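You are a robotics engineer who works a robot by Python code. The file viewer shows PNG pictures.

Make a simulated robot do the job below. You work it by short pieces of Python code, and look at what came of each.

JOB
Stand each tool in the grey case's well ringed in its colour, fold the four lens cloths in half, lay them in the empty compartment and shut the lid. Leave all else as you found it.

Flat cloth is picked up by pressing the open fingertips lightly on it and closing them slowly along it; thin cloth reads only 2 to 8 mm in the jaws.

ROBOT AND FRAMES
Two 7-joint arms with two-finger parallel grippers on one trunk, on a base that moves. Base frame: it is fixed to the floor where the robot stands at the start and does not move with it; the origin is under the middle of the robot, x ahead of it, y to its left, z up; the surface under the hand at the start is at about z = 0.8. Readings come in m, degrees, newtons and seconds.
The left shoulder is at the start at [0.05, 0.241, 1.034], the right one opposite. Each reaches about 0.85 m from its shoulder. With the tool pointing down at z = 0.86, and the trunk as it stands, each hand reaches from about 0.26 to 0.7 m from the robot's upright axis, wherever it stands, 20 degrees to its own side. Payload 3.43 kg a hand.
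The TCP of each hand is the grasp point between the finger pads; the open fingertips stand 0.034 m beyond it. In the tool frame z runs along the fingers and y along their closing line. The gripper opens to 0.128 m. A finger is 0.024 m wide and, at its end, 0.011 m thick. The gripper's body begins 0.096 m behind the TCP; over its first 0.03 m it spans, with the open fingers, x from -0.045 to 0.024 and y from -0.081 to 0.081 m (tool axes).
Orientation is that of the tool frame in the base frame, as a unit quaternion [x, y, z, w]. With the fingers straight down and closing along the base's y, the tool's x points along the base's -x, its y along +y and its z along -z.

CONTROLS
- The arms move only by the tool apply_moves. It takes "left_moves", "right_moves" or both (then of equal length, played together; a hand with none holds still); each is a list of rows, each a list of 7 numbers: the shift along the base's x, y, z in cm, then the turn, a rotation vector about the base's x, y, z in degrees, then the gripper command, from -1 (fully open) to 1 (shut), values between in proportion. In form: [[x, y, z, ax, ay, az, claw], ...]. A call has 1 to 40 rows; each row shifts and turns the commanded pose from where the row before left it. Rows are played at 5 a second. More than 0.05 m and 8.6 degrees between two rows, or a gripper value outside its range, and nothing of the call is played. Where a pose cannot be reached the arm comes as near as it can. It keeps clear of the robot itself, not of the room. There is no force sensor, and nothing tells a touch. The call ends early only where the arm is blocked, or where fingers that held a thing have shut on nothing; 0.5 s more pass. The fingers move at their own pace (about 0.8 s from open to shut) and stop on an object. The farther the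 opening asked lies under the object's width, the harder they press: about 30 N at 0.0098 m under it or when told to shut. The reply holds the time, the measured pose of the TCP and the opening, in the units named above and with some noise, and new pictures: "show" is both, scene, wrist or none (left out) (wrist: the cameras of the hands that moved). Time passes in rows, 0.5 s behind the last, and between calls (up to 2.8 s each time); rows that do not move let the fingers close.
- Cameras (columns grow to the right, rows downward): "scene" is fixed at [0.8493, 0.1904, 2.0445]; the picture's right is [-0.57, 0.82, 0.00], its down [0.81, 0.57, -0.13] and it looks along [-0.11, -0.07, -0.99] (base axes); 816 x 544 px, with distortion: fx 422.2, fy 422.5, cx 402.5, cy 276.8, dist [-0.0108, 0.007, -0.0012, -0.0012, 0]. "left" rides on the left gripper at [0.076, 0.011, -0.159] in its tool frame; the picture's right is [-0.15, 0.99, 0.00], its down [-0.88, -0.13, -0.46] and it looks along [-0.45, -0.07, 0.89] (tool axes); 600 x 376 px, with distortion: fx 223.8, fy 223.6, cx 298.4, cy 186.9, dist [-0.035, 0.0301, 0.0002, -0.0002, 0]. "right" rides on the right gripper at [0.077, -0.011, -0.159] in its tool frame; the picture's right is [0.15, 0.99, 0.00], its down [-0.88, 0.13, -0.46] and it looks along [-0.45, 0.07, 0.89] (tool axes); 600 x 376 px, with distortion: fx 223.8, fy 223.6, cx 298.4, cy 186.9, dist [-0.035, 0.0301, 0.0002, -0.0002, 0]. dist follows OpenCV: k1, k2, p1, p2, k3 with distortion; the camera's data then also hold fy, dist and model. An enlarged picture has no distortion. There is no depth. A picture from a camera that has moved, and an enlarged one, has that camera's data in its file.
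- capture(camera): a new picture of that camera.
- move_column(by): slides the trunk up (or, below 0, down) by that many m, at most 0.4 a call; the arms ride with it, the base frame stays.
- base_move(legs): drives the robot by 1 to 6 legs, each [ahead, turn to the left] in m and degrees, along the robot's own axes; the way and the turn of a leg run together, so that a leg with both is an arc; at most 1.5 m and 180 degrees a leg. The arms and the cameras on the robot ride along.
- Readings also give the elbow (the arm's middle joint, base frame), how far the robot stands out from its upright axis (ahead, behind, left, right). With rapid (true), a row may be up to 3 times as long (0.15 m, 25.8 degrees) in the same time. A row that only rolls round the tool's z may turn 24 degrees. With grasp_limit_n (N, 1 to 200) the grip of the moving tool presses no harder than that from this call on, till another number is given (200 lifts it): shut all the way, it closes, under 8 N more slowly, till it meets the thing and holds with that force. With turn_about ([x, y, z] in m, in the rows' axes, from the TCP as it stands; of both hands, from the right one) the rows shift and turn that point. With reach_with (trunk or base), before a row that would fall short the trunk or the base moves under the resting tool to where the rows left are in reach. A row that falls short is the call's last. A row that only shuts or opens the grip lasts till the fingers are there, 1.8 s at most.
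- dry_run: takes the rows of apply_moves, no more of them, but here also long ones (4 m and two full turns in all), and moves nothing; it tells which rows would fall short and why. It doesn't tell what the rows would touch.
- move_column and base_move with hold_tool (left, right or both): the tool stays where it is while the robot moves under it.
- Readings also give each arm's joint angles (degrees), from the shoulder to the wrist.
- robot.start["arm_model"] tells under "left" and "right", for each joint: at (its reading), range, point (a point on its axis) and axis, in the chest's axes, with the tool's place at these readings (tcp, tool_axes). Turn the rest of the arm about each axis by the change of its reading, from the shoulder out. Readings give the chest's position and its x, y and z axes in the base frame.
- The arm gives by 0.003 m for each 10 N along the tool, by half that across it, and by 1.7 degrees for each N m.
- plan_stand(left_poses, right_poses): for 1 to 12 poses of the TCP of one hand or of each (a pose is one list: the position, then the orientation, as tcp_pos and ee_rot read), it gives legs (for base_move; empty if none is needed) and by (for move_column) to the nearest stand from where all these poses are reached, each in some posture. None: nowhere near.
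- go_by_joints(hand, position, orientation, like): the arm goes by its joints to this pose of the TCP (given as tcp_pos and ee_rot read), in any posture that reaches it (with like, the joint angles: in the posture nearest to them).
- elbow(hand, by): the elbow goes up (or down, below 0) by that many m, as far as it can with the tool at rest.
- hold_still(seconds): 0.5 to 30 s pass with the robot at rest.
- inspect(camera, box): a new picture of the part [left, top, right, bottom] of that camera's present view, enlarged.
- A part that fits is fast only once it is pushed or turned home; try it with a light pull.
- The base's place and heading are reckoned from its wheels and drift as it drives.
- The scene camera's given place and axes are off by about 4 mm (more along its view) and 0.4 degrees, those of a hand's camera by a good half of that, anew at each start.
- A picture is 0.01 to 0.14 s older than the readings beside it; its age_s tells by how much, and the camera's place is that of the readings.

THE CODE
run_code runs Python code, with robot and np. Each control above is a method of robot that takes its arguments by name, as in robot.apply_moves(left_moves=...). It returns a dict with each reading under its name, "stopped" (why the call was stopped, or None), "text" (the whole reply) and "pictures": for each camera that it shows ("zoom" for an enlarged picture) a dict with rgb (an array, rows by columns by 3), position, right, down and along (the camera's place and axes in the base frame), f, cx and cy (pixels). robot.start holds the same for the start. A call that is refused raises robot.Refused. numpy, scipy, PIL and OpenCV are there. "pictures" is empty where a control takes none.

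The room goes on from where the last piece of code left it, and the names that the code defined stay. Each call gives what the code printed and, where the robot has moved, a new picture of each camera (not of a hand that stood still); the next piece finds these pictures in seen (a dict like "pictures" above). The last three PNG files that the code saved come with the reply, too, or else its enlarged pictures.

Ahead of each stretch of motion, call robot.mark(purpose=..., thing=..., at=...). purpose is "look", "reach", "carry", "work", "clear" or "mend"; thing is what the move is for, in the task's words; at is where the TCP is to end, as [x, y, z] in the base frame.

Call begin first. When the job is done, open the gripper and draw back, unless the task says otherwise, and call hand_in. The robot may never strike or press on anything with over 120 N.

Request:
begin()

```text
The code runs in /workdir/runs/start0.
clock: 0.0
left_tcp_pos: [0.3925, 0.1997, 1.1449]
left_ee_rot: [0.0, 1.0, -0.001, 0.0]
left_opening: 0.1281
left_joint angles: [157.2, 29.0, -125.4, 81.2, 143.5, -105.2, 40.8]
left_elbow: [0.169, 0.377, 1.287]
right_tcp_pos: [0.4175, -0.14, 1.2116]
right_ee_rot: [0.001, 1.0, 0.001, 0.0]
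right_opening: 0.1281
right_joint angles: [153.7, 11.2, -125.9, 53.6, -30.6, 115.2, -144.4]
right_elbow: [0.197, -0.285, 1.304]
trunk travel left (down, up): [-0.205, 0.196]
robot x, y, heading: [-0.0011, -0.0022, -0.0]
stands out: [0.46, 0.28, 0.45, 0.36]
chest position: [-0.0, 0.0, 1.0339]
chest axes: [[1.0, 0.0, 0.0], [0.0, 1.0, 0.0], [0.0, 0.0, 1.0]]
at 0 s; pictures: scene, right, left
```

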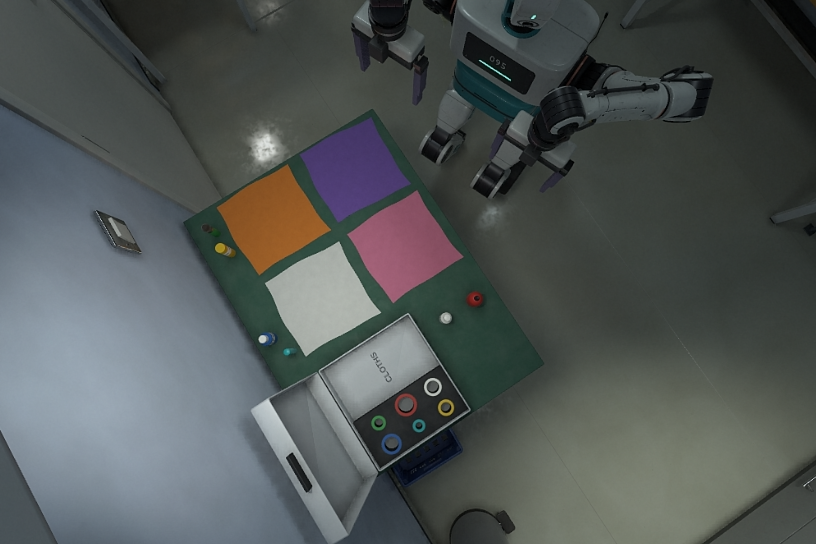

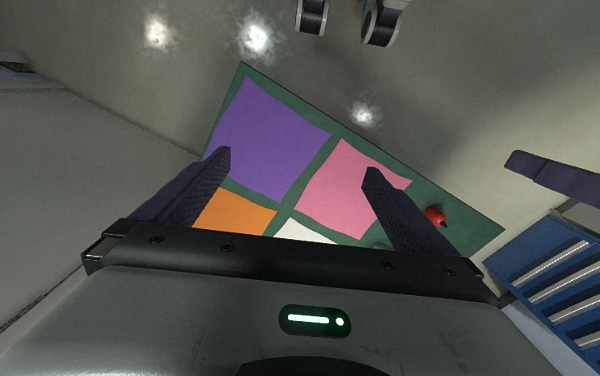

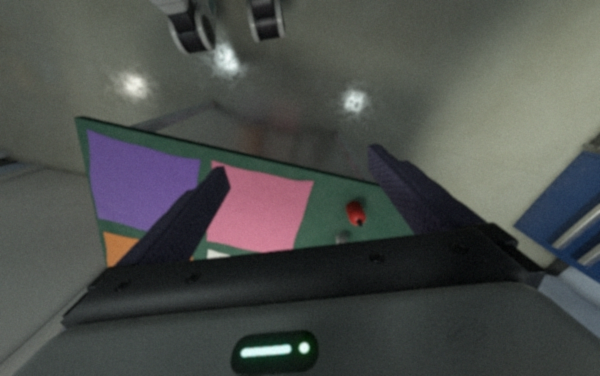

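```python
import numpy as np, cv2, json
from PIL import Image
print(robot.start.keys())
print(robot.start['arm_model'])
for k,v in robot.start['pictures'].items():
    print(k,{a:b for a,b in v.items() if a!='rgb'})
def save(p,name,s=1):
    im=Image.fromarray(p['rgb'] if isinstance(p,dict) else p)
    if s!=1: im=im.resize((int(im.width*s),int(im.height*s)),Image.LANCZOS)
    im.save(name)
Z={}
for n,b in dict(table=[170,90,570,544],case=[300,300,490,490],tl=[180,200,330,380]).items():
    r=robot.inspect(camera='scene',box=b)
    Z[n]=r['pictures']['zoom']
    print({a:b for a,b in Z[n].items() if a!='rgb'},Z[n]['rgb'].shape)
    save(Z[n],n+'.png')
```

```text
dict_keys(['stopped', 'text', 'clock', 'left_tcp_pos', 'left_ee_rot', 'left_opening', 'left_joint angles', 'left_elbow', 'right_tcp_pos', 'right_ee_rot', 'right_opening', 'right_joint angles', 'right_elbow', 'trunk travel left (down, up)', 'robot x, y, heading', 'stands out', 'chest position', 'chest axes', 'pictures', 'arm_model'])
{'left': {'at': [157.22, 29.03, -125.36, 81.18, 143.51, -105.17, 40.84], 'range': [[-66.0, 170.0], [-23.0, 147.0], [-147.0, 147.0], [2.0, 144.0], [-164.0, 164.0], [-115.0, 115.0], [-172.0, 172.0]], 'point': [[0.05, 0.1767, 0.0], [0.05, 0.2411, 0.0], [0.0815, 0.2863, 0.075], [0.1687, 0.3773, 0.2527], [0.2434, 0.3286, 0.2935], [0.3924, 0.2001, 0.3471], [0.3925, 0.2, 0.2921]], 'axis': [[0.0, -1.0, 0.0], [-0.922, 0.0, 0.3872], [-0.3385, -0.4853, -0.8061], [0.6432, 0.506, -0.5747], [-0.7306, 0.6302, -0.2628], [-0.6534, -0.757, 0.0012], [-0.0001, 0.0017, 1.0]], 'slides': [False, False, False, False, False, False, False], 'tcp': [0.3925, 0.1997, 0.1111], 'tool_axes': [[-1.0, -0.0007, -0.0001], [-0.0007, 1.0, -0.0017], [0.0001, -0.0017, -1.0]]}, 'right': {'at': [153.73, 11.19, -125.85, 53.65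, -30.58, 115.17, -144.42], 'range': [[-66.0, 170.0], [-23.0, 147.0], [-147.0, 147.0], [2.0, 144.0], [-164.0, 164.0], [-115.0, 115.0], [-172.0, 172.0]], 'point': [[0.05, -0.1768, 0.0], [0.05, -0.2412, 0.0], [0.0904, -0.2592, 0.0818], [0.1965, -0.2854, 0.2703], [0.2671, -0.2475, 0.3268], [0.4174, -0.1403, 0.4138], [0.4174, -0.1403, 0.3588]], 'axis': [[0.0, -1.0, 0.0], [0.8967, 0.0, -0.4426], [0.4342, -0.194, 0.8797], [-0.6765, 0.5746, 0.4606], [0.7364, 0.5254, 0.4262], [-0.581, 0.8139, 0.0005], [0.0005, 0.001, -1.0]], 'slides': [False, False, False, False, False, False, False], 'tcp': [0.4175, -0.1401, 0.1778], 'tool_axes': [[-1.0, 0.0011, -0.0005], [0.0011, 1.0, 0.001], [0.0005, 0.001, -1.0]]}}
scene {'position': array([0.8493, 0.1904, 2.0445]), 'right': array([-0.5743,  0.8186,  0.    ]), 'down': array([ 0.8116,  0.5694, -0.1305]), 'along': array([-0.1068, -0.0749, -0.9914]), 'f': 422.2, 'cx': 402.5, 'cy': 276.8, 'fy': 422.5, 'dist': array([-0.0108,  0.007 , -0.0012, -0.0012,  0.    ]), 'model': 'radial', 'age_s': 0.022}
right {'position': array([ 0.342 , -0.1506,  1.3706]), 'right': array([-0.1452,  0.9894,  0.0013]), 'down': array([0.8809, 0.1287, 0.4554]), 'along': array([ 0.4504,  0.0672, -0.8903]), 'f': 223.8, 'cx': 298.4, 'cy': 186.9, 'fy': 223.6, 'dist': array([-0.035 ,  0.0301,  0.0002, -0.0002,  0.    ]), 'model': 'radial', 'age_s': 0.031}
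left {'position': array([0.3161, 0.2114, 1.3042]), 'right': array([ 0.1459,  0.9893, -0.0018]), 'down': array([ 0.881 , -0.1291,  0.4552]), 'along': array([ 0.4502, -0.0679, -0.8904]), 'f': 223.8, 'cx': 298.4, 'cy': 186.9, 'fy': 223.6, 'dist': array([-0.035 ,  0.0301,  0.0002, -0.0002,  0.    ]), 'model': 'radial', 'age_s': 0.041}
{'position': array([0.8493, 0.1904, 2.0445]), 'right': array([-0.5743,  0.8186,  0.    ]), 'down': array([ 0.8116,  0.5694, -0.1305]), 'along': array([-0.1068, -0.0749, -0.9914]), 'f': 501.7, 'cx': 446.1, 'cy': 222.1, 'age_s': 0.022} (542, 816, 3)
{'position': array([0.8493, 0.1904, 2.0445]), 'right': array([-0.5743,  0.8186,  0.    ]), 'down': array([ 0.8116,  0.5694, -0.1305]), 'along': array([-0.1068, -0.0749, -0.9914]), 'f': 1198.1, 'cx': 428.7, 'cy': -65.9, 'age_s': 0.022} (542, 816, 3)
{'position': array([0.8493, 0.1904, 2.0445]), 'right': array([-0.5743,  0.8186,  0.    ]), 'down': array([ 0.8116,  0.5694, -0.1305]), 'along': array([-0.1068, -0.0749, -0.9914]), 'f': 1269.2, 'cx': 851.6, 'cy': 230.5, 'age_s': 0.022} (542, 816, 3)
at 0 s; pictures: table.png, case.png, tl.png
```

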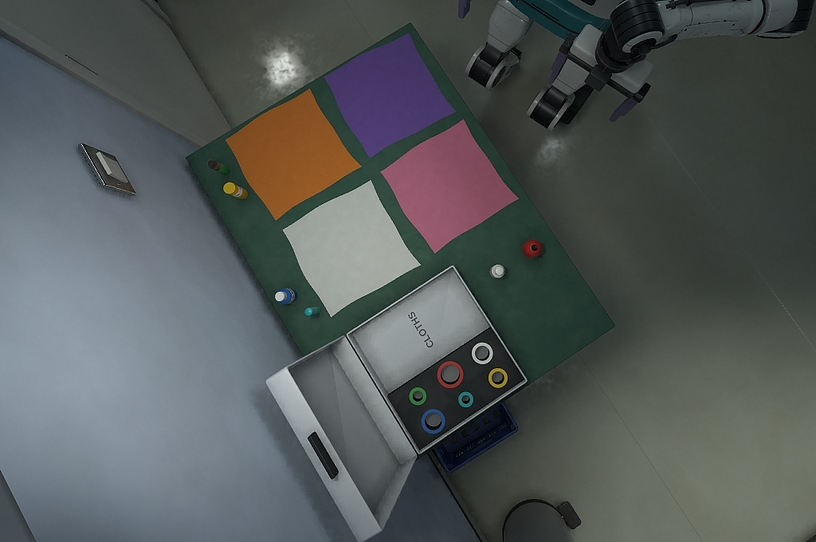

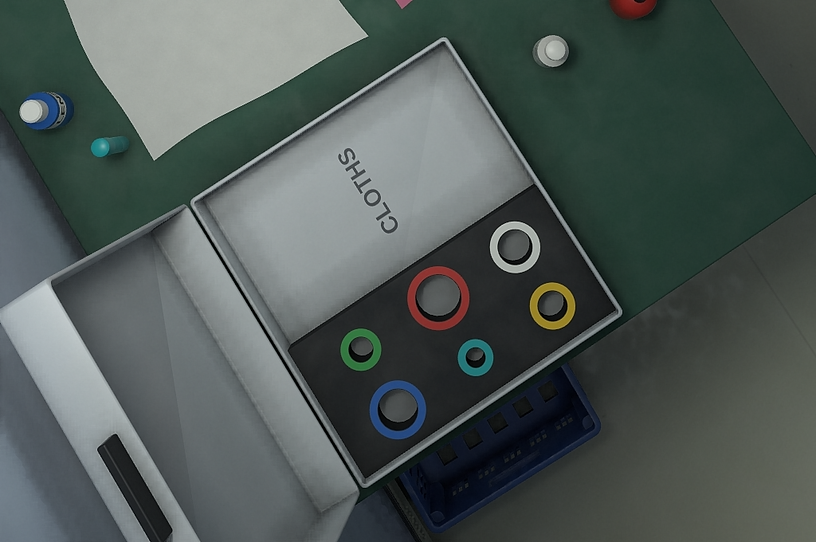

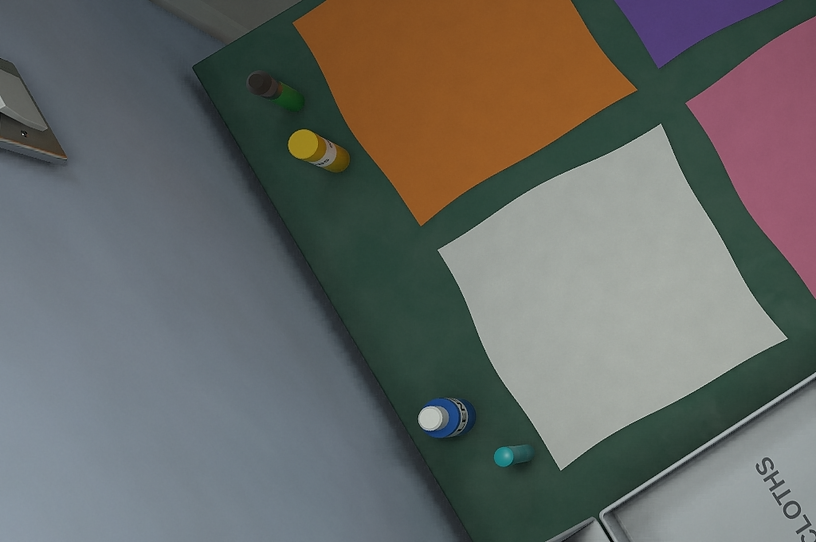

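```python
def zoom(cam,b,name=None,s=1):
    r=robot.inspect(camera=cam,box=b); p=r['pictures']['zoom']
    if name: save(p,name+'.png',s); Z[name]=p
    return p
def ray(p,u,v):
    if 'dist' in p and p['dist'] is not None:
        K=np.array([[p['f'],0,p['cx']],[0,p.get('fy',p['f']),p['cy']],[0,0,1]])
        x,y=cv2.undistortPoints(np.array([[[u,v]]],float),K,np.array(p['dist'],float))[0,0]
    else:
        x=(u-p['cx'])/p['f'];y=(v-p['cy'])/p['f']
    d=np.array(p['along'])+x*np.array(p['right'])+y*np.array(p['down'])
    return np.array(p['position']),d/np.linalg.norm(d)
def onz(p,u,v,z):
    o,d=ray(p,u,v); return o+d*(z-o[2])/d[2]
def tri(*obs):
    A=np.zeros((3,3));b=np.zeros(3);rs=[ray(*o) for o in obs]
    for o,d in rs:
        M=np.eye(3)-np.outer(d,d);A+=M;b+=M@o
    X=np.linalg.solve(A,b)
    return X,[round(float(np.linalg.norm(np.cross(X-o,d))),4) for o,d in rs]
def proj(p,X):
    X=np.atleast_2d(X)-np.array(p['position'])
    c=np.stack([X@np.array(p['right']),X@np.array(p['down']),X@np.array(p['along'])],1)
    if 'dist' in p and p['dist'] is not None:
        K=np.array([[p['f'],0,p['cx']],[0,p.get('fy',p['f']),p['cy']],[0,0,1]])
        return cv2.projectPoints(c,np.zeros(3),np.zeros(3),K,np.array(p['dist'],float))[0][:,0]
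    return np.stack([c[:,0]/c[:,2]*p['f']+p['cx'],c[:,1]/c[:,2]*p['f']+p['cy']],1)
np.set_printoptions(precision=4,suppress=True,linewidth=150)
zoom('right',[190,50,510,260],'r0')
zoom('left',[70,100,400,290],'l0')
zoom('scene',[280,100,560,380],'s0')
```

```text
at 0 s; pictures: r0.png, l0.png, s0.png
```

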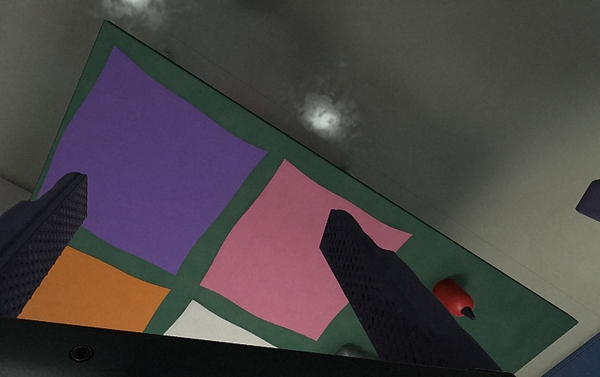

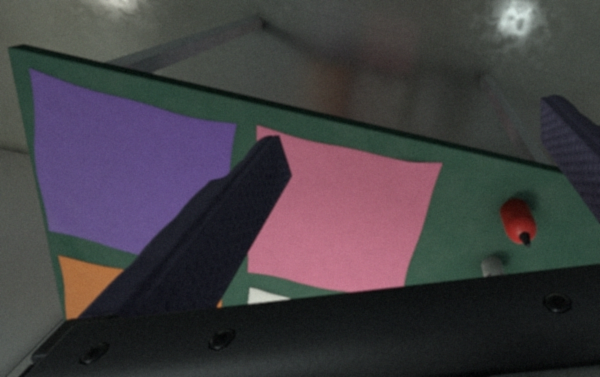

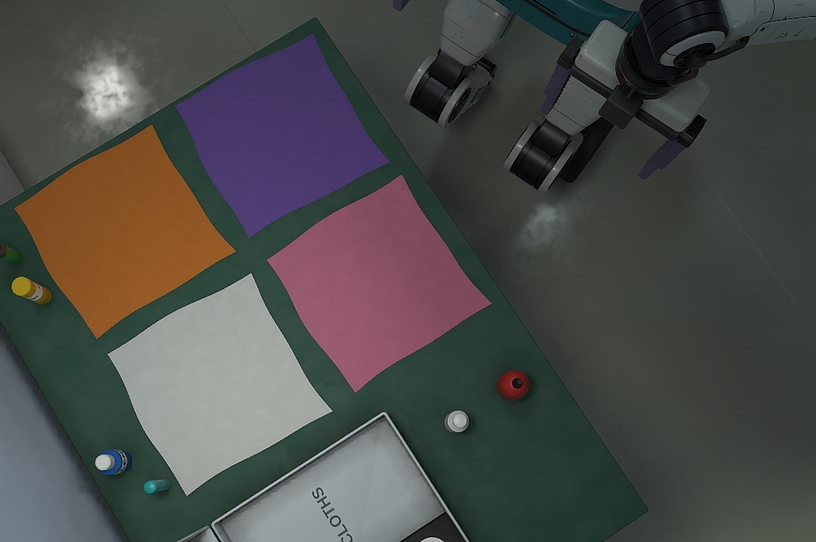

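```python
s0,r0,l0=Z['s0'],Z['r0'],Z['l0']
pts={'purple near right':[(s0,313,34),(r0,115,45),(l0,30,68)],
'purple near left':[(s0,390,161),(r0,267,152),(l0,236,124)],
'pink near right':[(s0,402,175),(r0,285,159),(l0,257,125)],
'pink near left':[(s0,491,303),(r0,412,235),(l0,442,163)],
'pink far right':[(s0,267,260),(r0,200,286)],
'pink far left':[(s0,356,392),(r0,317,341)],
'purple far left':[(s0,250,237),(r0,176,275)],
'orange near left':[(s0,236,251),(r0,170,290)],
'white near right':[(s0,251,273),(r0,193,299),(l0,249,288)],
'table corner':[(s0,316,17),(r0,105,20),(l0,9,48)],
'table corner2':[(s0,648,510),(r0,578,322)],
'red tip':[(s0,518,382),(r0,473,317),(l0,527,243)],
}
for k,v in pts.items(): print(k,*tri(*v))
```

```text
purple near right [ 0.3603 -0.2689  0.8056] [0.0026, 0.0031, 0.0037]
purple near left [ 0.4653 -0.0467  0.805 ] [0.0006, 0.0021, 0.0021]
pink near right [ 0.4718 -0.0192  0.8037] [0.001, 0.0022, 0.0031]
pink near left [0.5623 0.2115 0.8003] [0.0013, 0.0025, 0.0023]
pink far right [ 0.7058 -0.1111  0.8059] [0.0011, 0.0011]
pink far left [0.7944 0.1188 0.8027] [0.0003, 0.0003]
purple far left [ 0.6911 -0.154   0.8048] [0.0017, 0.0017]
orange near left [ 0.7219 -0.1599  0.8042] [0.0007, 0.0007]
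white near right [ 0.7355 -0.1201  0.805 ] [0.0015, 0.0024, 0.0017]
table corner [ 0.3342 -0.2822  0.8044] [0.0022, 0.0029, 0.0029]
table corner2 [0.6885 0.5791 0.7954] [0.0022, 0.0022]
red tip [0.6528 0.3066 0.879 ] [0.0015, 0.0008, 0.0019]
at 0 s; pictures: none, as the robot has not moved
```

```python
def ortho(p,z,xr,yr,res=0.001,grid=0.1):
    # image: up = +x, left = +y
    xs=np.arange(xr[1],xr[0],-res); ys=np.arange(yr[1],yr[0],-res)
    X,Y=np.meshgrid(xs,ys,indexing='ij')
    P=np.stack([X.ravel(),Y.ravel(),np.full(X.size,z)],1)
    uv=proj(p,P).astype(np.float32).reshape(X.shape+(2,))
    im=cv2.remap(p['rgb'],uv[...,0],uv[...,1],cv2.INTER_CUBIC)
    im=np.ascontiguousarray(im)
    if grid:
        for x in np.arange(np.ceil(xr[0]/grid)*grid,xr[1],grid):
            r=int(round((xr[1]-x)/res)); cv2.line(im,(0,r),(im.shape[1],r),(255,255,0),1); cv2.putText(im,'%.2f'%x,(2,r-2),0,0.4,(255,255,255),1)
        for y in np.arange(np.ceil(yr[0]/grid)*grid,yr[1],grid):
            c=int(round((yr[1]-y)/res)); cv2.line(im,(c,0),(c,im.shape[0]),(255,255,0),1); cv2.putText(im,'%.2f'%y,(c+2,12),0,0.4,(255,255,255),1)
    return im
save(ortho(Z['table'],0.802,(0.2,1.6),(-0.6,0.8),0.0014),'o.png')
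zoom('scene',[190,205,260,270],'t1')
zoom('scene',[245,315,315,370],'t2')
```

```text
at 0 s; pictures: o.png, t1.png, t2.png
```

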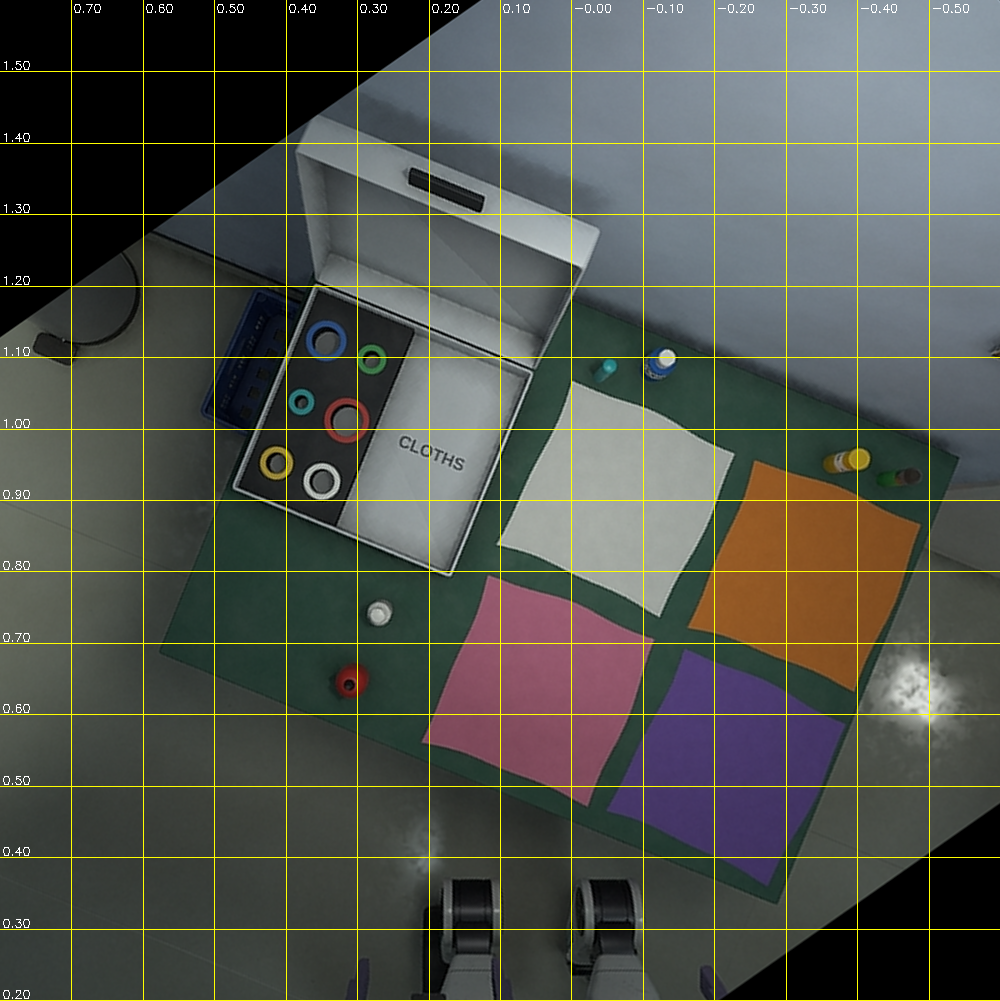

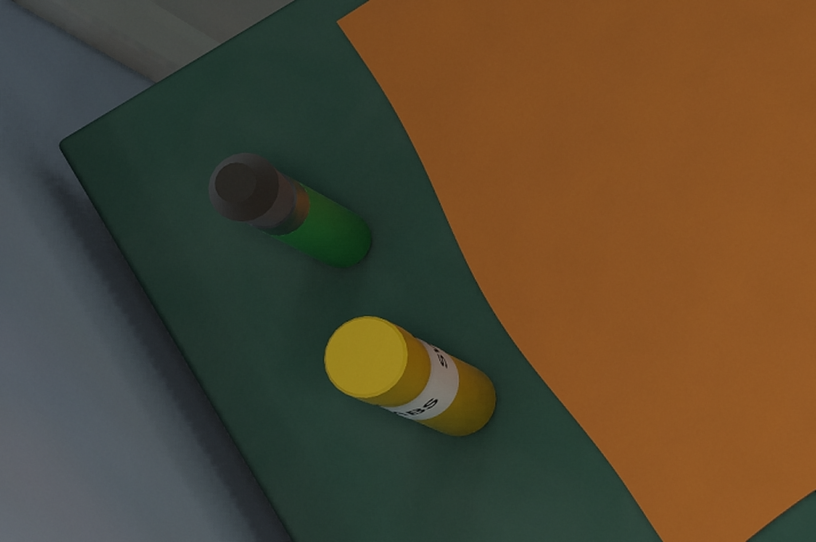

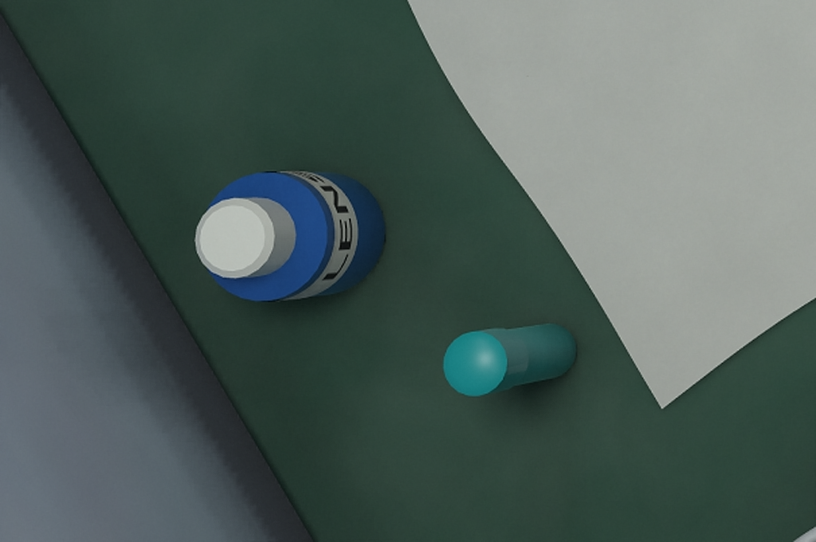

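```python
zoom('scene',[425,280,500,335],'t3')
zoom('scene',[350,370,475,470],'wells')
zoom('scene',[240,360,400,544],'lid')
```

```text
at 0 s; pictures: t3.png, wells.png, lid.png
```

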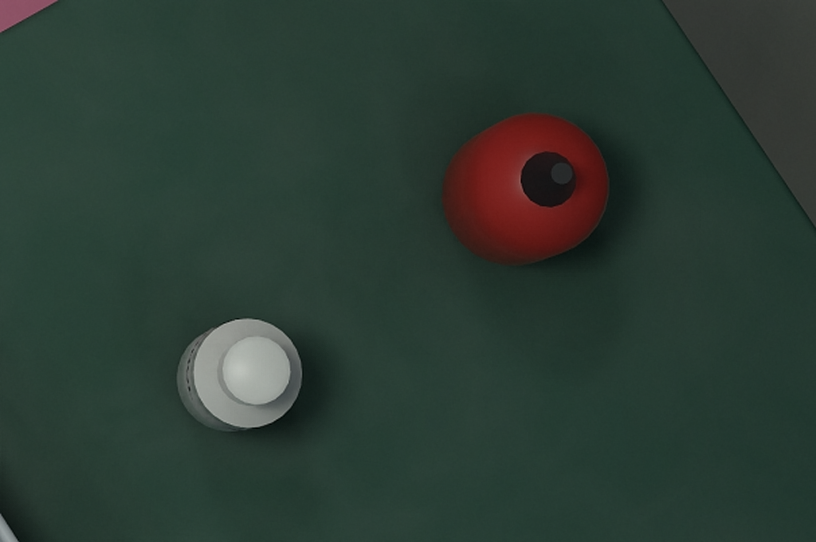

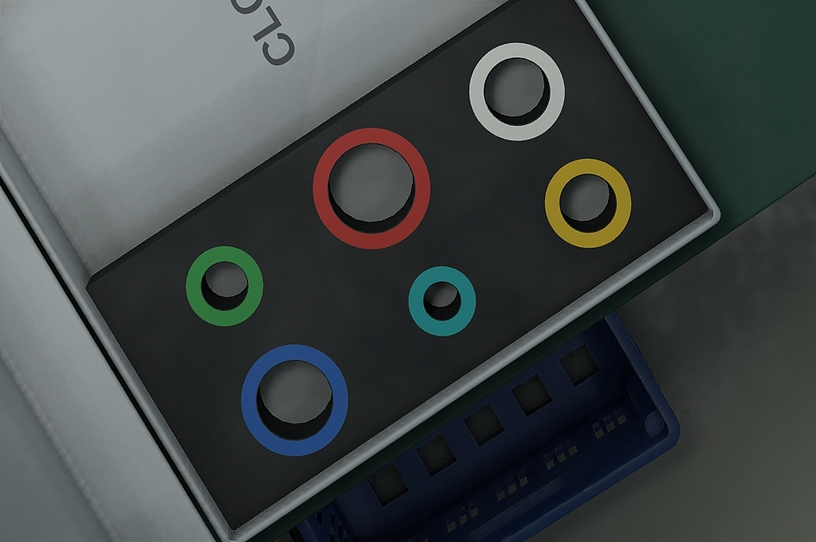

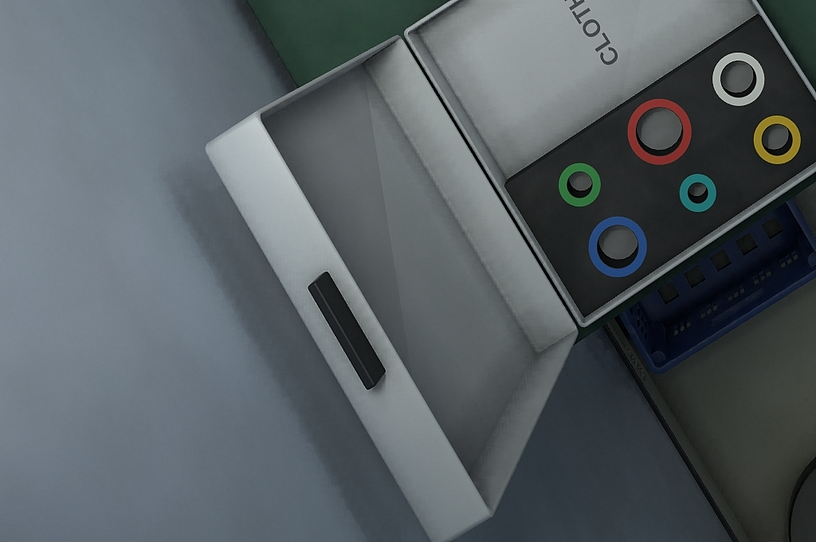

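```python
zoom('scene',[380,0,680,200],'rob')
p=zoom('left',[100,0,500,250],'l1',1.5)
p=zoom('right',[200,0,500,190],'r1',1.5)
```

```text
at 0 s; pictures: rob.png, l1.png, r1.png
```

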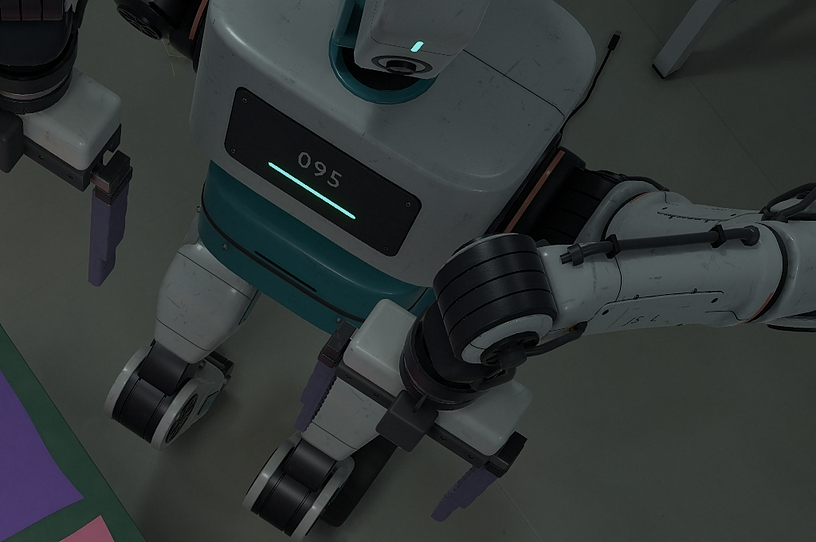

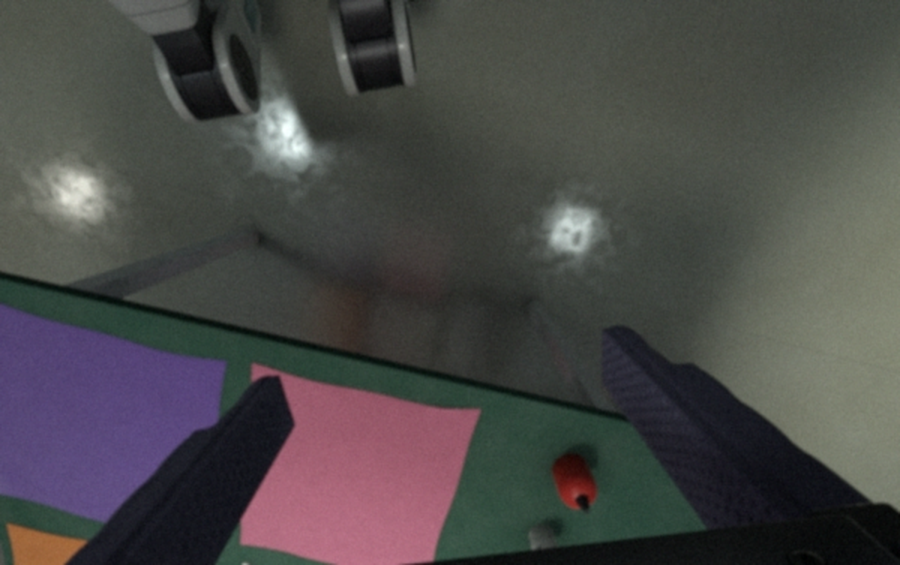

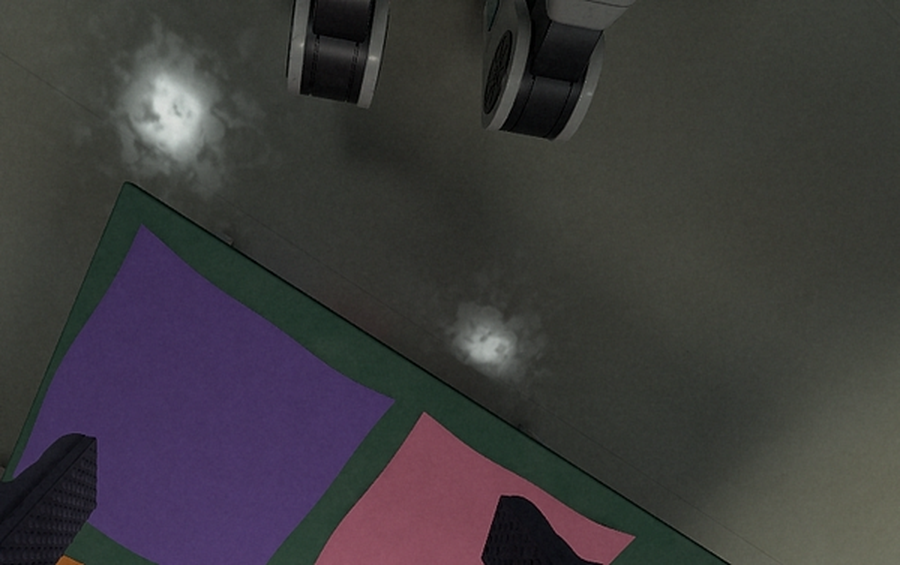

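```python
rob,l1,r1=Z['rob'],Z['l1'],Z['r1']
print('right knee front',tri((rob,128,428),(l1,218/1.5,118/1.5),(r1,330/1.5,101/1.5)))
print('left knee front',tri((rob,277,524),(l1,378/1.5,90/1.5),(r1,522/1.5,136/1.5)))
print('leg foot',tri((l1,260/1.5,240/1.5),(r1,232/1.5,243/1.5)), onz(l1,260/1.5,240/1.5,0),onz(l1,530/1.5,303/1.5,0))
# points on the robot's mid plane y=0
def ony(p,u,v,y=0):
    o,d=ray(p,u,v); return o+d*(y-o[1])/d[1]
for n,(u,v) in dict(led=(312,190),digits=(320,170),chestlow=(300,235),tealslot=(285,272),teallow=(275,300),headcam=(402,66)).items(): print(n,ony(rob,u,v))
from scipy.spatial.transform import Rotation as Rot
from scipy.optimize import least_squares
AM=robot.start['arm_model']
def fk(hand,q,full=False):
    m=AM[hand]; R=np.eye(3); t=np.zeros(3); P=[]
    for i in range(7):
        a=np.array(m['axis'][i]); a=a/np.linalg.norm(a); p=np.array(m['point'][i])
        P.append(R@p+t)
        th=np.radians(q[i]-m['at'][i]); K=np.array([[0,-a[2],a[1]],[a[2],0,-a[0]],[-a[1],a[0],0]])
        Ri=np.eye(3)+np.sin(th)*K+(1-np.cos(th))*K@K
        t=R@(p-Ri@p)+t; R=R@Ri
    tcp=R@np.array(m['tcp'])+t; Rt=R@np.array(m['tool_axes']).T
    return (tcp,Rt,np.array(P)) if full else (tcp,Rt)
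for h in AM:
    t,R,P=fk(h,np.zeros(7),True); print(h,t,R,P,sep='\n')
```

```text
right knee front (array([ 0.2046, -0.1318,  0.3896]), [0.0057, 0.0082, 0.0052])
left knee front (array([0.1997, 0.1261, 0.371 ]), [0.0083, 0.0079, 0.0066])
leg foot (array([ 0.4027, -0.2611,  0.0231]), [0.0041, 0.0041]) [ 0.4084 -0.2693  0.    ] [0.6614 0.3797 0.    ]
led [0.1589 0.     1.0294]
digits [0.1558 0.     1.056 ]
chestlow [0.1444 0.     0.9355]
tealslot [0.1511 0.     0.8741]
teallow [0.1511 0.     0.8153]
headcam [-0.0005  0.      1.0292]
left
[ 0.0501  0.2413 -0.8459]
[[-1.     -0.0001  0.0001]
 [-0.0001  1.      0.0001]
 [-0.0001  0.0001 -1.    ]]
[[ 0.05    0.1767  0.    ]
 [ 0.05    0.2411  0.    ]
 [ 0.05    0.2411 -0.0931]
 [ 0.07    0.2412 -0.31  ]
 [ 0.05    0.2412 -0.406 ]
 [ 0.05    0.2412 -0.6099]
 [ 0.0501  0.2413 -0.6649]]
right
[ 0.05   -0.2411 -0.846 ]
[[-1.      0.0001 -0.    ]
 [ 0.0001  1.     -0.    ]
 [ 0.     -0.     -1.    ]]
[[ 0.05   -0.1768  0.    ]
 [ 0.05   -0.2412  0.    ]
 [ 0.05   -0.2412 -0.093 ]
 [ 0.07   -0.2411 -0.31  ]
 [ 0.05   -0.2412 -0.4059]
 [ 0.0499 -0.2411 -0.61  ]
 [ 0.05   -0.2411 -0.665 ]]
at 0 s; pictures: none, as the robot has not moved
```

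```python
TH=np.radians(-22.4); RT=np.array([[np.cos(TH),-np.sin(TH),0],[np.sin(TH),np.cos(TH),0],[0,0,1]])
toT=lambda X:np.asarray(X)@RT
toB=lambda X:np.asarray(X)@RT.T
zt=0.802
def vert(p,base,top,z0=zt):
    B=onz(p,*base,z0); o,d=ray(p,*top)
    s=((B-o)[:2]@d[:2])/(d[:2]@d[:2]); T=o+s*d
    return toT(B),T[2]-z0,np.linalg.norm((T-B)[:2])
def dia(p,px,X): return px/p['f']*((np.asarray(X)-p['position'])@p['along'])
t1,t2,t3,w=Z['t1'],Z['t2'],Z['t3'],Z['wells']
for n,p,b,t,px in [('green',t1,(340,236),(236,182),64),('yellow',t1,(458,397),(366,357),77),('blue',t2,(326,232),(234,238),120),('blue shoulder',t2,(326,232),(265,236),120),('teal',t2,(549,351),(475,364),56),('white',t3,(231,377),(257,370),106),('white sh',t3,(231,377),(248,373),106),('red',t3,(512,196),(561,173),138)]:
    B,h,e=vert(p,b,t); print(n,B,'h %.3f e %.4f'%(h,e),'dia %.4f'%dia(p,px,toB(B)))
for n,c,di,do in [('white',(517,91),67,96),('yellow',(588,203),58,88),('red',(371.5,188),87,118),('teal',(442,301),38,68),('green',(225,286),47,77),('blue',(295,400),77,108)]:
    X=onz(w,*c,0.84); print('well',n,toT(X),'%.4f %.4f'%(dia(w,di,X),dia(w,do,X)))
c=Z['case']
for n,uv in dict(nr=(445,37),nl=(624,316),fl=(363,490),fr=(190,202)).items(): print('rim',n,toT(onz(c,*uv,0.85)))
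for n,uv in dict(n=(533,184),f=(289,346)).items(): print('foam',n,toT(onz(c,*uv,0.84)))
for n,l in dict(purple=[(313,34),(390,161),(250,237),(177,103)],pink=[(402,175),(491,303),(356,392),(267,260)],orange=[(152,125),(236,251),(97,338),(15,208)],white=[(251,273),(333,411),(187,495),(108,354)]).items():
    P=np.array([toT(onz(s0,*uv,zt)) for uv in l]); print(n,P[:,:2].tolist().__repr__()[:0],P[:,:2].round(3).tolist(),P.mean(0))
tb=Z['table']
for uv in [(410,22),(615,325),(187,158)]: print('table',toT(onz(tb,*uv,zt)))
print('cam',toT(s0['position']))
L=Z['lid']
for n,uv in dict(ro=(205,148),ri=(259,112),li=(491,517),h1=(307,287),h2=(326,271),h3=(385,374),h4=(368,390)).items():
    print(n,[toT(onz(L,*uv,z)).round(3).tolist() for z in (1.1,1.15)])
```

```text
green [ 1.0248 -0.0496  0.802 ] h 0.080 e 0.0004 dia 0.0231
yellow [1.018  0.0248 0.802 ] h 0.076 e 0.0008 dia 0.0276
blue [1.0437 0.3099 0.802 ] h 0.083 e 0.0004 dia 0.0355
blue shoulder [1.0437 0.3099 0.802 ] h 0.056 e 0.0003 dia 0.0355
teal [1.0058 0.3753 0.802 ] h 0.080 e 0.0001 dia 0.0165
white [0.5867 0.5318 0.802 ] h 0.072 e 0.0004 dia 0.0316
white sh [0.5867 0.5318 0.802 ] h 0.048 e 0.0004 dia 0.0316
red [0.4861 0.532  0.802 ] h 0.083 e 0.0001 dia 0.0413
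well white [0.7223 0.6722 0.84  ] 0.0346 0.0496
well yellow [0.7222 0.7388 0.84  ] 0.0298 0.0452
well red [0.8119 0.6727 0.84  ] 0.0447 0.0606
well teal [0.8117 0.7393 0.84  ] 0.0194 0.0347
well green [0.9012 0.6734 0.84  ] 0.0240 0.0394
well blue [0.901  0.7398 0.84  ] 0.0391 0.0549
rim nr [0.6699 0.4629 0.85  ]
rim nl [0.6692 0.782  0.85  ]
rim fl [0.9665 0.7816 0.85  ]
rim fr [0.9666 0.4643 0.85  ]
foam n [0.6744 0.6312 0.84  ]
foam f [0.9584 0.6329 0.84  ]
purple  [[0.437, -0.114], [0.448, 0.133], [0.699, 0.119], [0.683, -0.132]] [0.5665 0.0015 0.802 ]
pink  [[0.444, 0.162], [0.439, 0.409], [0.689, 0.413], [0.696, 0.164]] [0.5669 0.287  0.802 ]
orange  [[0.735, -0.121], [0.729, 0.126], [0.98, 0.128], [0.986, -0.12]] [0.8574 0.0033 0.802 ]
white  [[0.727, 0.169], [0.734, 0.418], [0.985, 0.407], [0.978, 0.159]] [0.8562 0.2881 0.802 ]
table [ 0.4186 -0.1378  0.802 ]
table [0.4142 0.7957 0.802 ]
table [ 1.0912 -0.1307  0.802 ]
cam [0.7127 0.4997 2.0445]
ro [[1.081, 0.464, 1.1], [1.061, 0.466, 1.15]]
ri [[1.034, 0.463, 1.1], [1.017, 0.465, 1.15]]
li [[1.036, 0.796, 1.1], [1.019, 0.78, 1.15]]
h1 [[1.067, 0.59, 1.1], [1.048, 0.585, 1.15]]
h2 [[1.049, 0.588, 1.1], [1.032, 0.583, 1.15]]
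h3 [[1.05, 0.672, 1.1], [1.032, 0.663, 1.15]]
h4 [[1.066, 0.675, 1.1], [1.047, 0.665, 1.15]]
at 0 s; pictures: none, as the robot has not moved
```

```python
p=zoom('scene',[435,20,575,135],'rob2')
save(ortho(p,0.82,(-0.1,0.3),(-0.3,0.3),0.0006,0.05),'o.png')
sc=robot.start['pictures']['scene']
for uv in [(97,210),(124,222),(141,252),(110,243)]:
    o,d=ray(sc,*uv); o=toT(o);d=toT(d); print('switch',o+d*(1.10-o[0])/d[0])
for uv in [(222,196),(170,112),(430,543),(388,475)]: print('floor',toT(onz(sc,*uv,0)))
```

```text
switch [ 1.1    -0.0365  1.22  ]
switch [ 1.1    -0.0325  1.1398]
switch [1.1    0.0471 1.1397]
switch [1.1    0.0486 1.2392]
floor [ 1.1108 -0.5572  0.    ]
floor [ 1.1171 -1.092   0.    ]
floor [1.1166 1.3659 0.    ]
floor [1.12   1.0146 0.    ]
at 0 s; pictures: rob2.png, o.png
```

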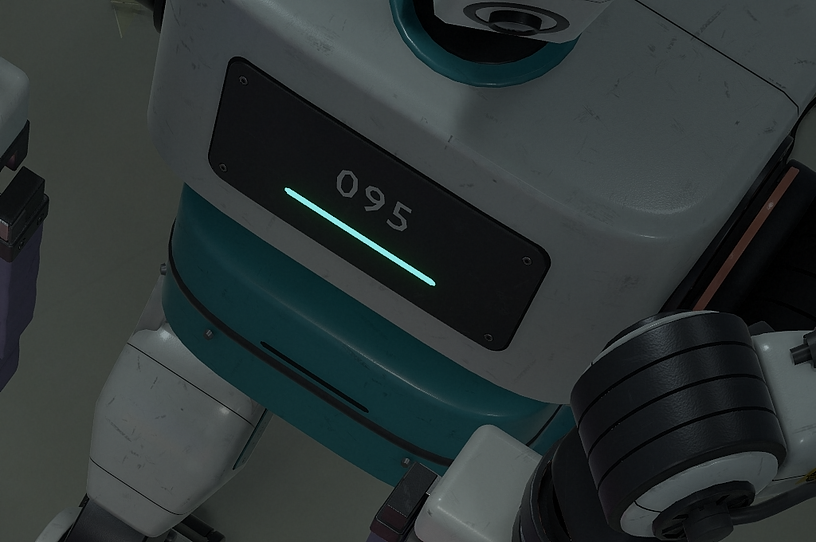

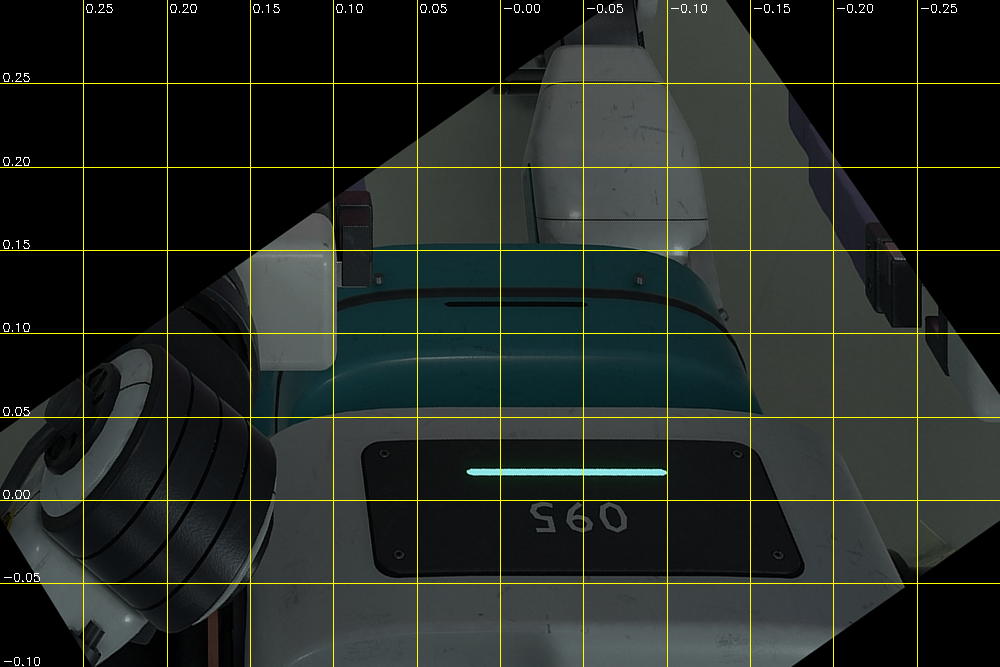

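```python
def axes0(hand):
    m=AM[hand]; R=np.eye(3); out=[]
    for i in range(7):
        a=np.array(m['axis'][i]); a/=np.linalg.norm(a); out.append(R@a)
        R=R@Rot.from_rotvec(a*np.radians(-m['at'][i])).as_matrix()
    return np.round(out,2)
print(axes0('left'),axes0('right'))
import time
```

```text
[[ 0. -1.  0.]
 [ 1.  0. -0.]
 [-0. -0.  1.]
 [ 0. -1. -0.]
 [-0. -0.  1.]
 [ 0. -1. -0.]
 [-0. -0.  1.]] [[ 0. -1.  0.]
 [-1.  0.  0.]
 [ 0.  0. -1.]
 [ 0. -1. -0.]
 [-0.  0. -1.]
 [ 0. -1. -0.]
 [-0. -0. -1.]]
at 0 s; pictures: none, as the robot has not moved
```

```python
def Rz(a): return Rot.from_euler('z',a,degrees=True).as_matrix()
def Ry(a): return Rot.from_euler('y',a,degrees=True).as_matrix()
def Rx(a): return Rot.from_euler('x',a,degrees=True).as_matrix()
D0=np.diag([-1.,1,-1])
def ori(yaw,pitch=0,lean=0):
    # pitch: fingers point ahead (along yaw); lean: fingers point to the left of yaw
    return Rz(yaw)@Rx(lean)@Ry(-pitch)@D0
LIM=np.array(AM['left']['range'])
q4s=np.linspace(2,144,600); W3=np.array([np.array([.02,0,-.31])+Ry(-q)@np.array([-.02,0,-.30]) for q in q4s]); WL=np.linalg.norm(W3,axis=1); i0=WL.argmax()
import warnings; warnings.filterwarnings('ignore')
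def ik_all(hand,p,R,psis=np.arange(-30,151,10)):
    # p,R in chest frame; psi: 0 elbow down, 90 out, 180 up
    sg=1 if hand=='left' else -1
    S=np.array([.05,.2412*sg,0]); Wp=p-R[:,2]*0.236; d=Wp-S; L=np.linalg.norm(d)
    if L>WL[i0] or L<WL[-1]: return [],L
    q4=np.interp(L,WL[i0:][::-1],q4s[i0:][::-1]); w=np.array([.02,0,-.31])+Ry(-q4)@np.array([-.02,0,-.30]); wn=w/np.linalg.norm(w)
    n=d/L; dn=np.array([0,0,-1.])+n*n[2]; dn/=np.linalg.norm(dn); out=np.cross(n,dn)*sg
    e3=-np.cross(wn,[0,1,0]); e3=e3*np.sign(-e3[0]); A=np.stack([wn,e3,np.cross(wn,e3)],1)
    res=[]; R4=Ry(-q4)
    for ps in psis:
        e=np.cos(np.radians(ps))*dn+np.sin(np.radians(ps))*out
        R3=np.stack([n,e,np.cross(n,e)],1)@A.T
        b=-np.arcsin(np.clip(R3[1,2],-1,1)); a=np.arctan2(R3[0,2],R3[2,2]); c=np.arctan2(R3[1,0],R3[1,1]); a,b,c=np.degrees([a,b,c])
        M=(R3@R4).T@R@D0
        y=np.degrees(np.arccos(np.clip(M[2,2],-1,1))); x=np.degrees(np.arctan2(M[1,2],M[0,2])); z=np.degrees(np.arctan2(M[2,1],-M[2,0]))
        for (a_,b_,c_) in [(a,b,c),(a+180,180-b,c+180)]:
          for (x_,y_,z_) in [(x,y,z),(x+180,-y,z+180)]:
            q=np.array([-a_,sg*b_,sg*c_,q4,sg*x_,-y_,sg*z_]); q=(q+180)%360-180
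            mg=min((q-LIM[:,0]).min(),(LIM[:,1]-q).min())
            if mg>-1: res.append(dict(psi=ps,q=q,mg=mg,S=S,E=S+R3@np.array([.02,0,-.31]),W=Wp,L=L))
    return res,L
for h in ['left','right']:
    t,R=fk(h,AM[h]['at']); r,L=ik_all(h,t,R,np.arange(0,181,10))
    for s in r: print(h,s['psi'],s['q'].round(0),np.abs(fk(h,s['q'])[0]-t).max().round(4),s['E'])
```

```text
left 110 [ 147.   33. -108.   81.  135. -112.   49.] 0.0 [0.202  0.3963 0.2221]
left 110 [ 147.   33. -108.   81.  -45.  112. -131.] 0.0002 [0.202  0.3963 0.2221]
left 110 [ -33.  147.   72.   81.  135. -112.   49.] 0.0001 [0.202  0.3963 0.2221]
left 110 [ -33.  147.   72.   81.  -45.  112. -131.] 0.0002 [0.202  0.3963 0.2221]
left 120 [ 154.   31. -120.   81.  140. -107.   44.] 0.0 [0.18   0.3854 0.2425]
left 120 [ 154.   31. -120.   81.  -40.  107. -136.] 0.0002 [0.18   0.3854 0.2425]
left 130 [ 160.   27. -130.   81.  146. -103.   38.] 0.0 [0.1594 0.3694 0.261 ]
left 130 [ 160.   27. -130.   81.  -34.  103. -142.] 0.0002 [0.1594 0.3694 0.261 ]
left 140 [ 165.   23. -140.   81.  153. -100.   32.] 0.0001 [0.1408 0.3489 0.2769]
left 140 [ 165.   23. -140.   81.  -27.  100. -148.] 0.0002 [0.1408 0.3489 0.2769]
right 140 [ 155.   10. -129.   54.  151. -115.   34.] 0.0002 [ 0.1926 -0.2818  0.273 ]
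right 140 [ 155.   10. -129.   54.  -29.  115. -146.] 0.0001 [ 0.1926 -0.2818  0.273 ]
right 150 [ 158.    7. -138.   54.  159. -113.   30.] 0.0002 [ 0.1795 -0.2677  0.2811]
right 150 [ 158.    7. -138.   54.  -21.  113. -150.] 0.0001 [ 0.1795 -0.2677  0.2811]
right 160 [ 161.    4. -147.   54.  -14.  111. -155.] 0.0001 [ 0.1683 -0.2512  0.2871]
at 0 s; pictures: none, as the robot has not moved
```

```python
def spheres(s,p,R):
    pts=[];rs=[]
    for t in np.linspace(0.35,1,5): pts.append(s['S']+(s['E']-s['S'])*t); rs.append(0.055)
    for t in np.linspace(0.15,1,7): pts.append(s['E']+(s['W']-s['E'])*t); rs.append(0.05)
    for l,r in [((0,0,-.19),.045),((0,0,-.15),.045),((-.01,.055,-.115),.035),((-.01,-.055,-.115),.035),((-.01,0,-.115),.035),((.076,0,-.159),.03),((0,0,-.06),.03),((0,0,-.02),.025),((0,0,.02),.014)]:
        pts.append(p+R@np.array(l)); rs.append(r)
    return np.array(pts),np.array(rs)
def trunk_clear(P,r):
    c=np.array([-0.02,0,-0.06]);h=np.array([0.18,0.16,0.19])-0.04
    d=np.linalg.norm(np.maximum(np.abs(P-c)-h,0),axis=1)-0.04-r
    return d[1:].min()
def cands(hand,stand,pT,RTool,zc=1.034,psis=np.arange(20,121,20)):
    Rb=Rz(stand[2]); o=np.array([stand[0],stand[1],zc]); p=Rb.T@(np.array(pT)-o); R=Rb.T@RTool
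    r,L=ik_all(hand,p,R,psis); out=[]
    for s in r:
        if s['q'][1]>120: continue
        if (hand=='left')!=(s['q'][5]<0): continue
        P,rs=spheres(s,p,R); s['tc']=trunk_clear(P,rs); s['P']=P@Rb.T+o; s['r']=rs
        s['low']=(s['P'][:12,2]-rs[:12]).min()-0.89
        s['sc']=min(s['tc']+0.01,s['low']+0.01,(0.612-L),s['mg']*0.004)
        out.append(s)
    return out
def pair(stand,pl,Rl,pr,Rr,zc=1.034):
    A=cands('left',stand,pl,Rl,zc);B=cands('right',stand,pr,Rr,zc); best=(-1,)
    for a in A:
        for b in B:
            if min(a['sc'],b['sc'])<best[0]: continue
            d=(np.linalg.norm(a['P'][:,None]-b['P'][None],axis=2)-a['r'][:,None]-b['r'][None]).min()
            sc=min(a['sc'],b['sc'],d)
            if sc>best[0]: best=(round(sc,3),a['psi'],b['psi'],round(d,3),round(a['L'],3),round(b['L'],3),a['q'].round(),b['q'].round())
    return best
def grip(c,phi,pl,pr,half=0.09,z=0.802,lean=0):
    # phi: direction from left hand to right hand (table frame)
    e=np.array([np.cos(np.radians(phi)),np.sin(np.radians(phi)),0]); c=np.array([c[0],c[1],z])
    if phi==-90: Rl=ori(-90,pl); Rr=ori(90,pr)
    else: Rl=ori(phi,pl,lean); Rr=ori(phi,pr,lean)
    return c-e*half-Rl[:,2]*0.034,Rl,c+e*half-Rr[:,2]*0.034,Rr
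CL=dict(pink=(.567,.287),white=(.856,.288),purple=(.567,.0015),orange=(.857,.003))
import itertools
t0=time.time()
for stand in [(.2,.4,25),(.2,.33,30),(.19,.27,35),(.22,.33,0),(.22,.27,-10),(.22,.2,-10),(.22,.15,0)]:
    print(stand)
    for n,cc,z,ln in [(k,v,.802,0) for k,v in CL.items()]+[('put0',(.82,.60),.93,15),('put1',(.82,.49),.82,10)]:
        o=[]
        for phi in ([0,-90] if n[:3]!='put' else [0]):
            b=max([(pair(stand,*grip(cc,phi,pl,pr,z=z,lean=ln))[:6],pl,pr) for pl,pr in [(0,0),(20,0),(20,20),(35,20),(35,35),(45,35),(45,45),(35,0)]],key=lambda x:x[0][0])
            o.append((phi,[float(x) for x in b[0]],b[1:]))
        print('  ',n,o)
print(time.time()-t0)
```

```text
(0.2, 0.4, 25)
   pink [(0, [-1.0], (0, 0)), (-90, [0.012, 120.0, 100.0, 0.162, 0.457, 0.242], (20, 20))]
   white [(0, [-1.0], (0, 0)), (-90, [-1.0], (0, 0))]
   purple [(0, [-1.0], (0, 0)), (-90, [-1.0], (0, 0))]
   orange [(0, [-1.0], (0, 0)), (-90, [-1.0], (0, 0))]
   put0 [(0, [0.028, 60.0, 60.0, 0.028, 0.414, 0.542], (45, 35))]
   put1 [(0, [0.042, 80.0, 60.0, 0.058, 0.471, 0.531], (35, 20))]
(0.2, 0.33, 30)
   pink [(0, [-0.023, 120.0, 120.0, 0.029, 0.451, 0.327], (0, 0)), (-90, [-0.049, 120.0, 60.0, 0.168, 0.446, 0.228], (35, 35))]
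   white [(0, [-1.0], (0, 0)), (-90, [-1.0], (0, 0))]
   purple [(0, [-1.0], (0, 0)), (-90, [-1.0], (0, 0))]
   orange [(0, [-1.0], (0, 0)), (-90, [-1.0], (0, 0))]
   put0 [(0, [0.028, 60.0, 60.0, 0.028, 0.424, 0.568], (45, 35))]
   put1 [(0, [0.054, 80.0, 80.0, 0.058, 0.466, 0.545], (35, 20))]
(0.19, 0.27, 35)
   pink [(0, [0.003, 80.0, 80.0, 0.029, 0.439, 0.345], (0, 0)), (-90, [-1.0], (0, 0))]
   white [(0, [-1.0], (0, 0)), (-90, [-1.0], (0, 0))]
   purple [(0, [-1.0], (0, 0)), (-90, [-1.0], (0, 0))]
   orange [(0, [-1.0], (0, 0)), (-90, [-1.0], (0, 0))]
   put0 [(0, [0.015, 120.0, 120.0, 0.028, 0.457, 0.597], (45, 35))]
   put1 [(0, [0.045, 100.0, 120.0, 0.058, 0.485, 0.567], (35, 20))]
(0.22, 0.33, 0)
   pink [(0, [0.001, 80.0, 80.0, 0.029, 0.354, 0.436], (0, 0)), (-90, [0.061, 100.0, 100.0, 0.168, 0.3, 0.301], (35, 35))]
   white [(0, [0.028, 80.0, 80.0, 0.028, 0.418, 0.558], (45, 35)), (-90, [0.025, 40.0, 20.0, 0.165, 0.587, 0.587], (35, 20))]
   purple [(0, [-1.0], (0, 0)), (-90, [0.063, 100.0, 100.0, 0.17, 0.416, 0.446], (45, 35))]
   orange [(0, [-1.0], (0, 0)), (-90, [-1.0], (0, 0))]
   put0 [(0, [-1.0], (0, 0))]
   put1 [(0, [-0.002, 80.0, 60.0, -0.002, 0.294, 0.581], (45, 45))]
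(0.22, 0.27, -10)
   pink [(0, [-0.005, 120.0, 120.0, 0.029, 0.272, 0.505], (0, 0)), (-90, [0.034, 120.0, 120.0, 0.17, 0.268, 0.34], (45, 35))]
   white [(0, [-0.002, 80.0, 80.0, -0.002, 0.34, 0.592], (45, 45)), (-90, [-1.0], (0, 0))]
   purple [(0, [-1.0], (0, 0)), (-90, [0.093, 100.0, 100.0, 0.165, 0.36, 0.397], (35, 20))]
   orange [(0, [-1.0], (0, 0)), (-90, [-1.0], (0, 0))]
   put0 [(0, [-1.0], (0, 0))]
   put1 [(0, [-1.0], (0, 0))]
(0.22, 0.2, -10)
   pink [(0, [-1.0], (0, 0)), (-90, [0.056, 100.0, 120.0, 0.17, 0.294, 0.351], (45, 35))]
   white [(0, [-1.0], (0, 0)), (-90, [-1.0], (0, 0))]
   purple [(0, [0.022, 100.0, 80.0, 0.029, 0.46, 0.434], (0, 0)), (-90, [0.105, 100.0, 100.0, 0.162, 0.355, 0.366], (20, 20))]
   orange [(0, [0.015, 120.0, 120.0, 0.015, 0.503, 0.567], (45, 35)), (-90, [-1.0], (0, 0))]
   put0 [(0, [-1.0], (0, 0))]
   put1 [(0, [-1.0], (0, 0))]
(0.22, 0.15, 0)
   pink [(0, [0.003, 120.0, 120.0, 0.029, 0.235, 0.542], (0, 0)), (-90, [0.062, 100.0, 120.0, 0.172, 0.348, 0.315], (45, 45))]
   white [(0, [-1.0], (0, 0)), (-90, [0.009, 120.0, 120.0, 0.168, 0.603, 0.601], (35, 35))]
   purple [(0, [0.007, 120.0, 120.0, 0.029, 0.443, 0.4], (0, 0)), (-90, [0.088, 100.0, 100.0, 0.168, 0.331, 0.334], (35, 35))]
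   orange [(0, [0.026, 80.0, 100.0, 0.028, 0.496, 0.531], (45, 35)), (-90, [0.008, 20.0, 20.0, 0.165, 0.604, 0.594], (35, 20))]
   put0 [(0, [-1.0], (0, 0))]
   put1 [(0, [-1.0], (0, 0))]
0.8099279403686523
at 0 s; pictures: none, as the robot has not moved
```

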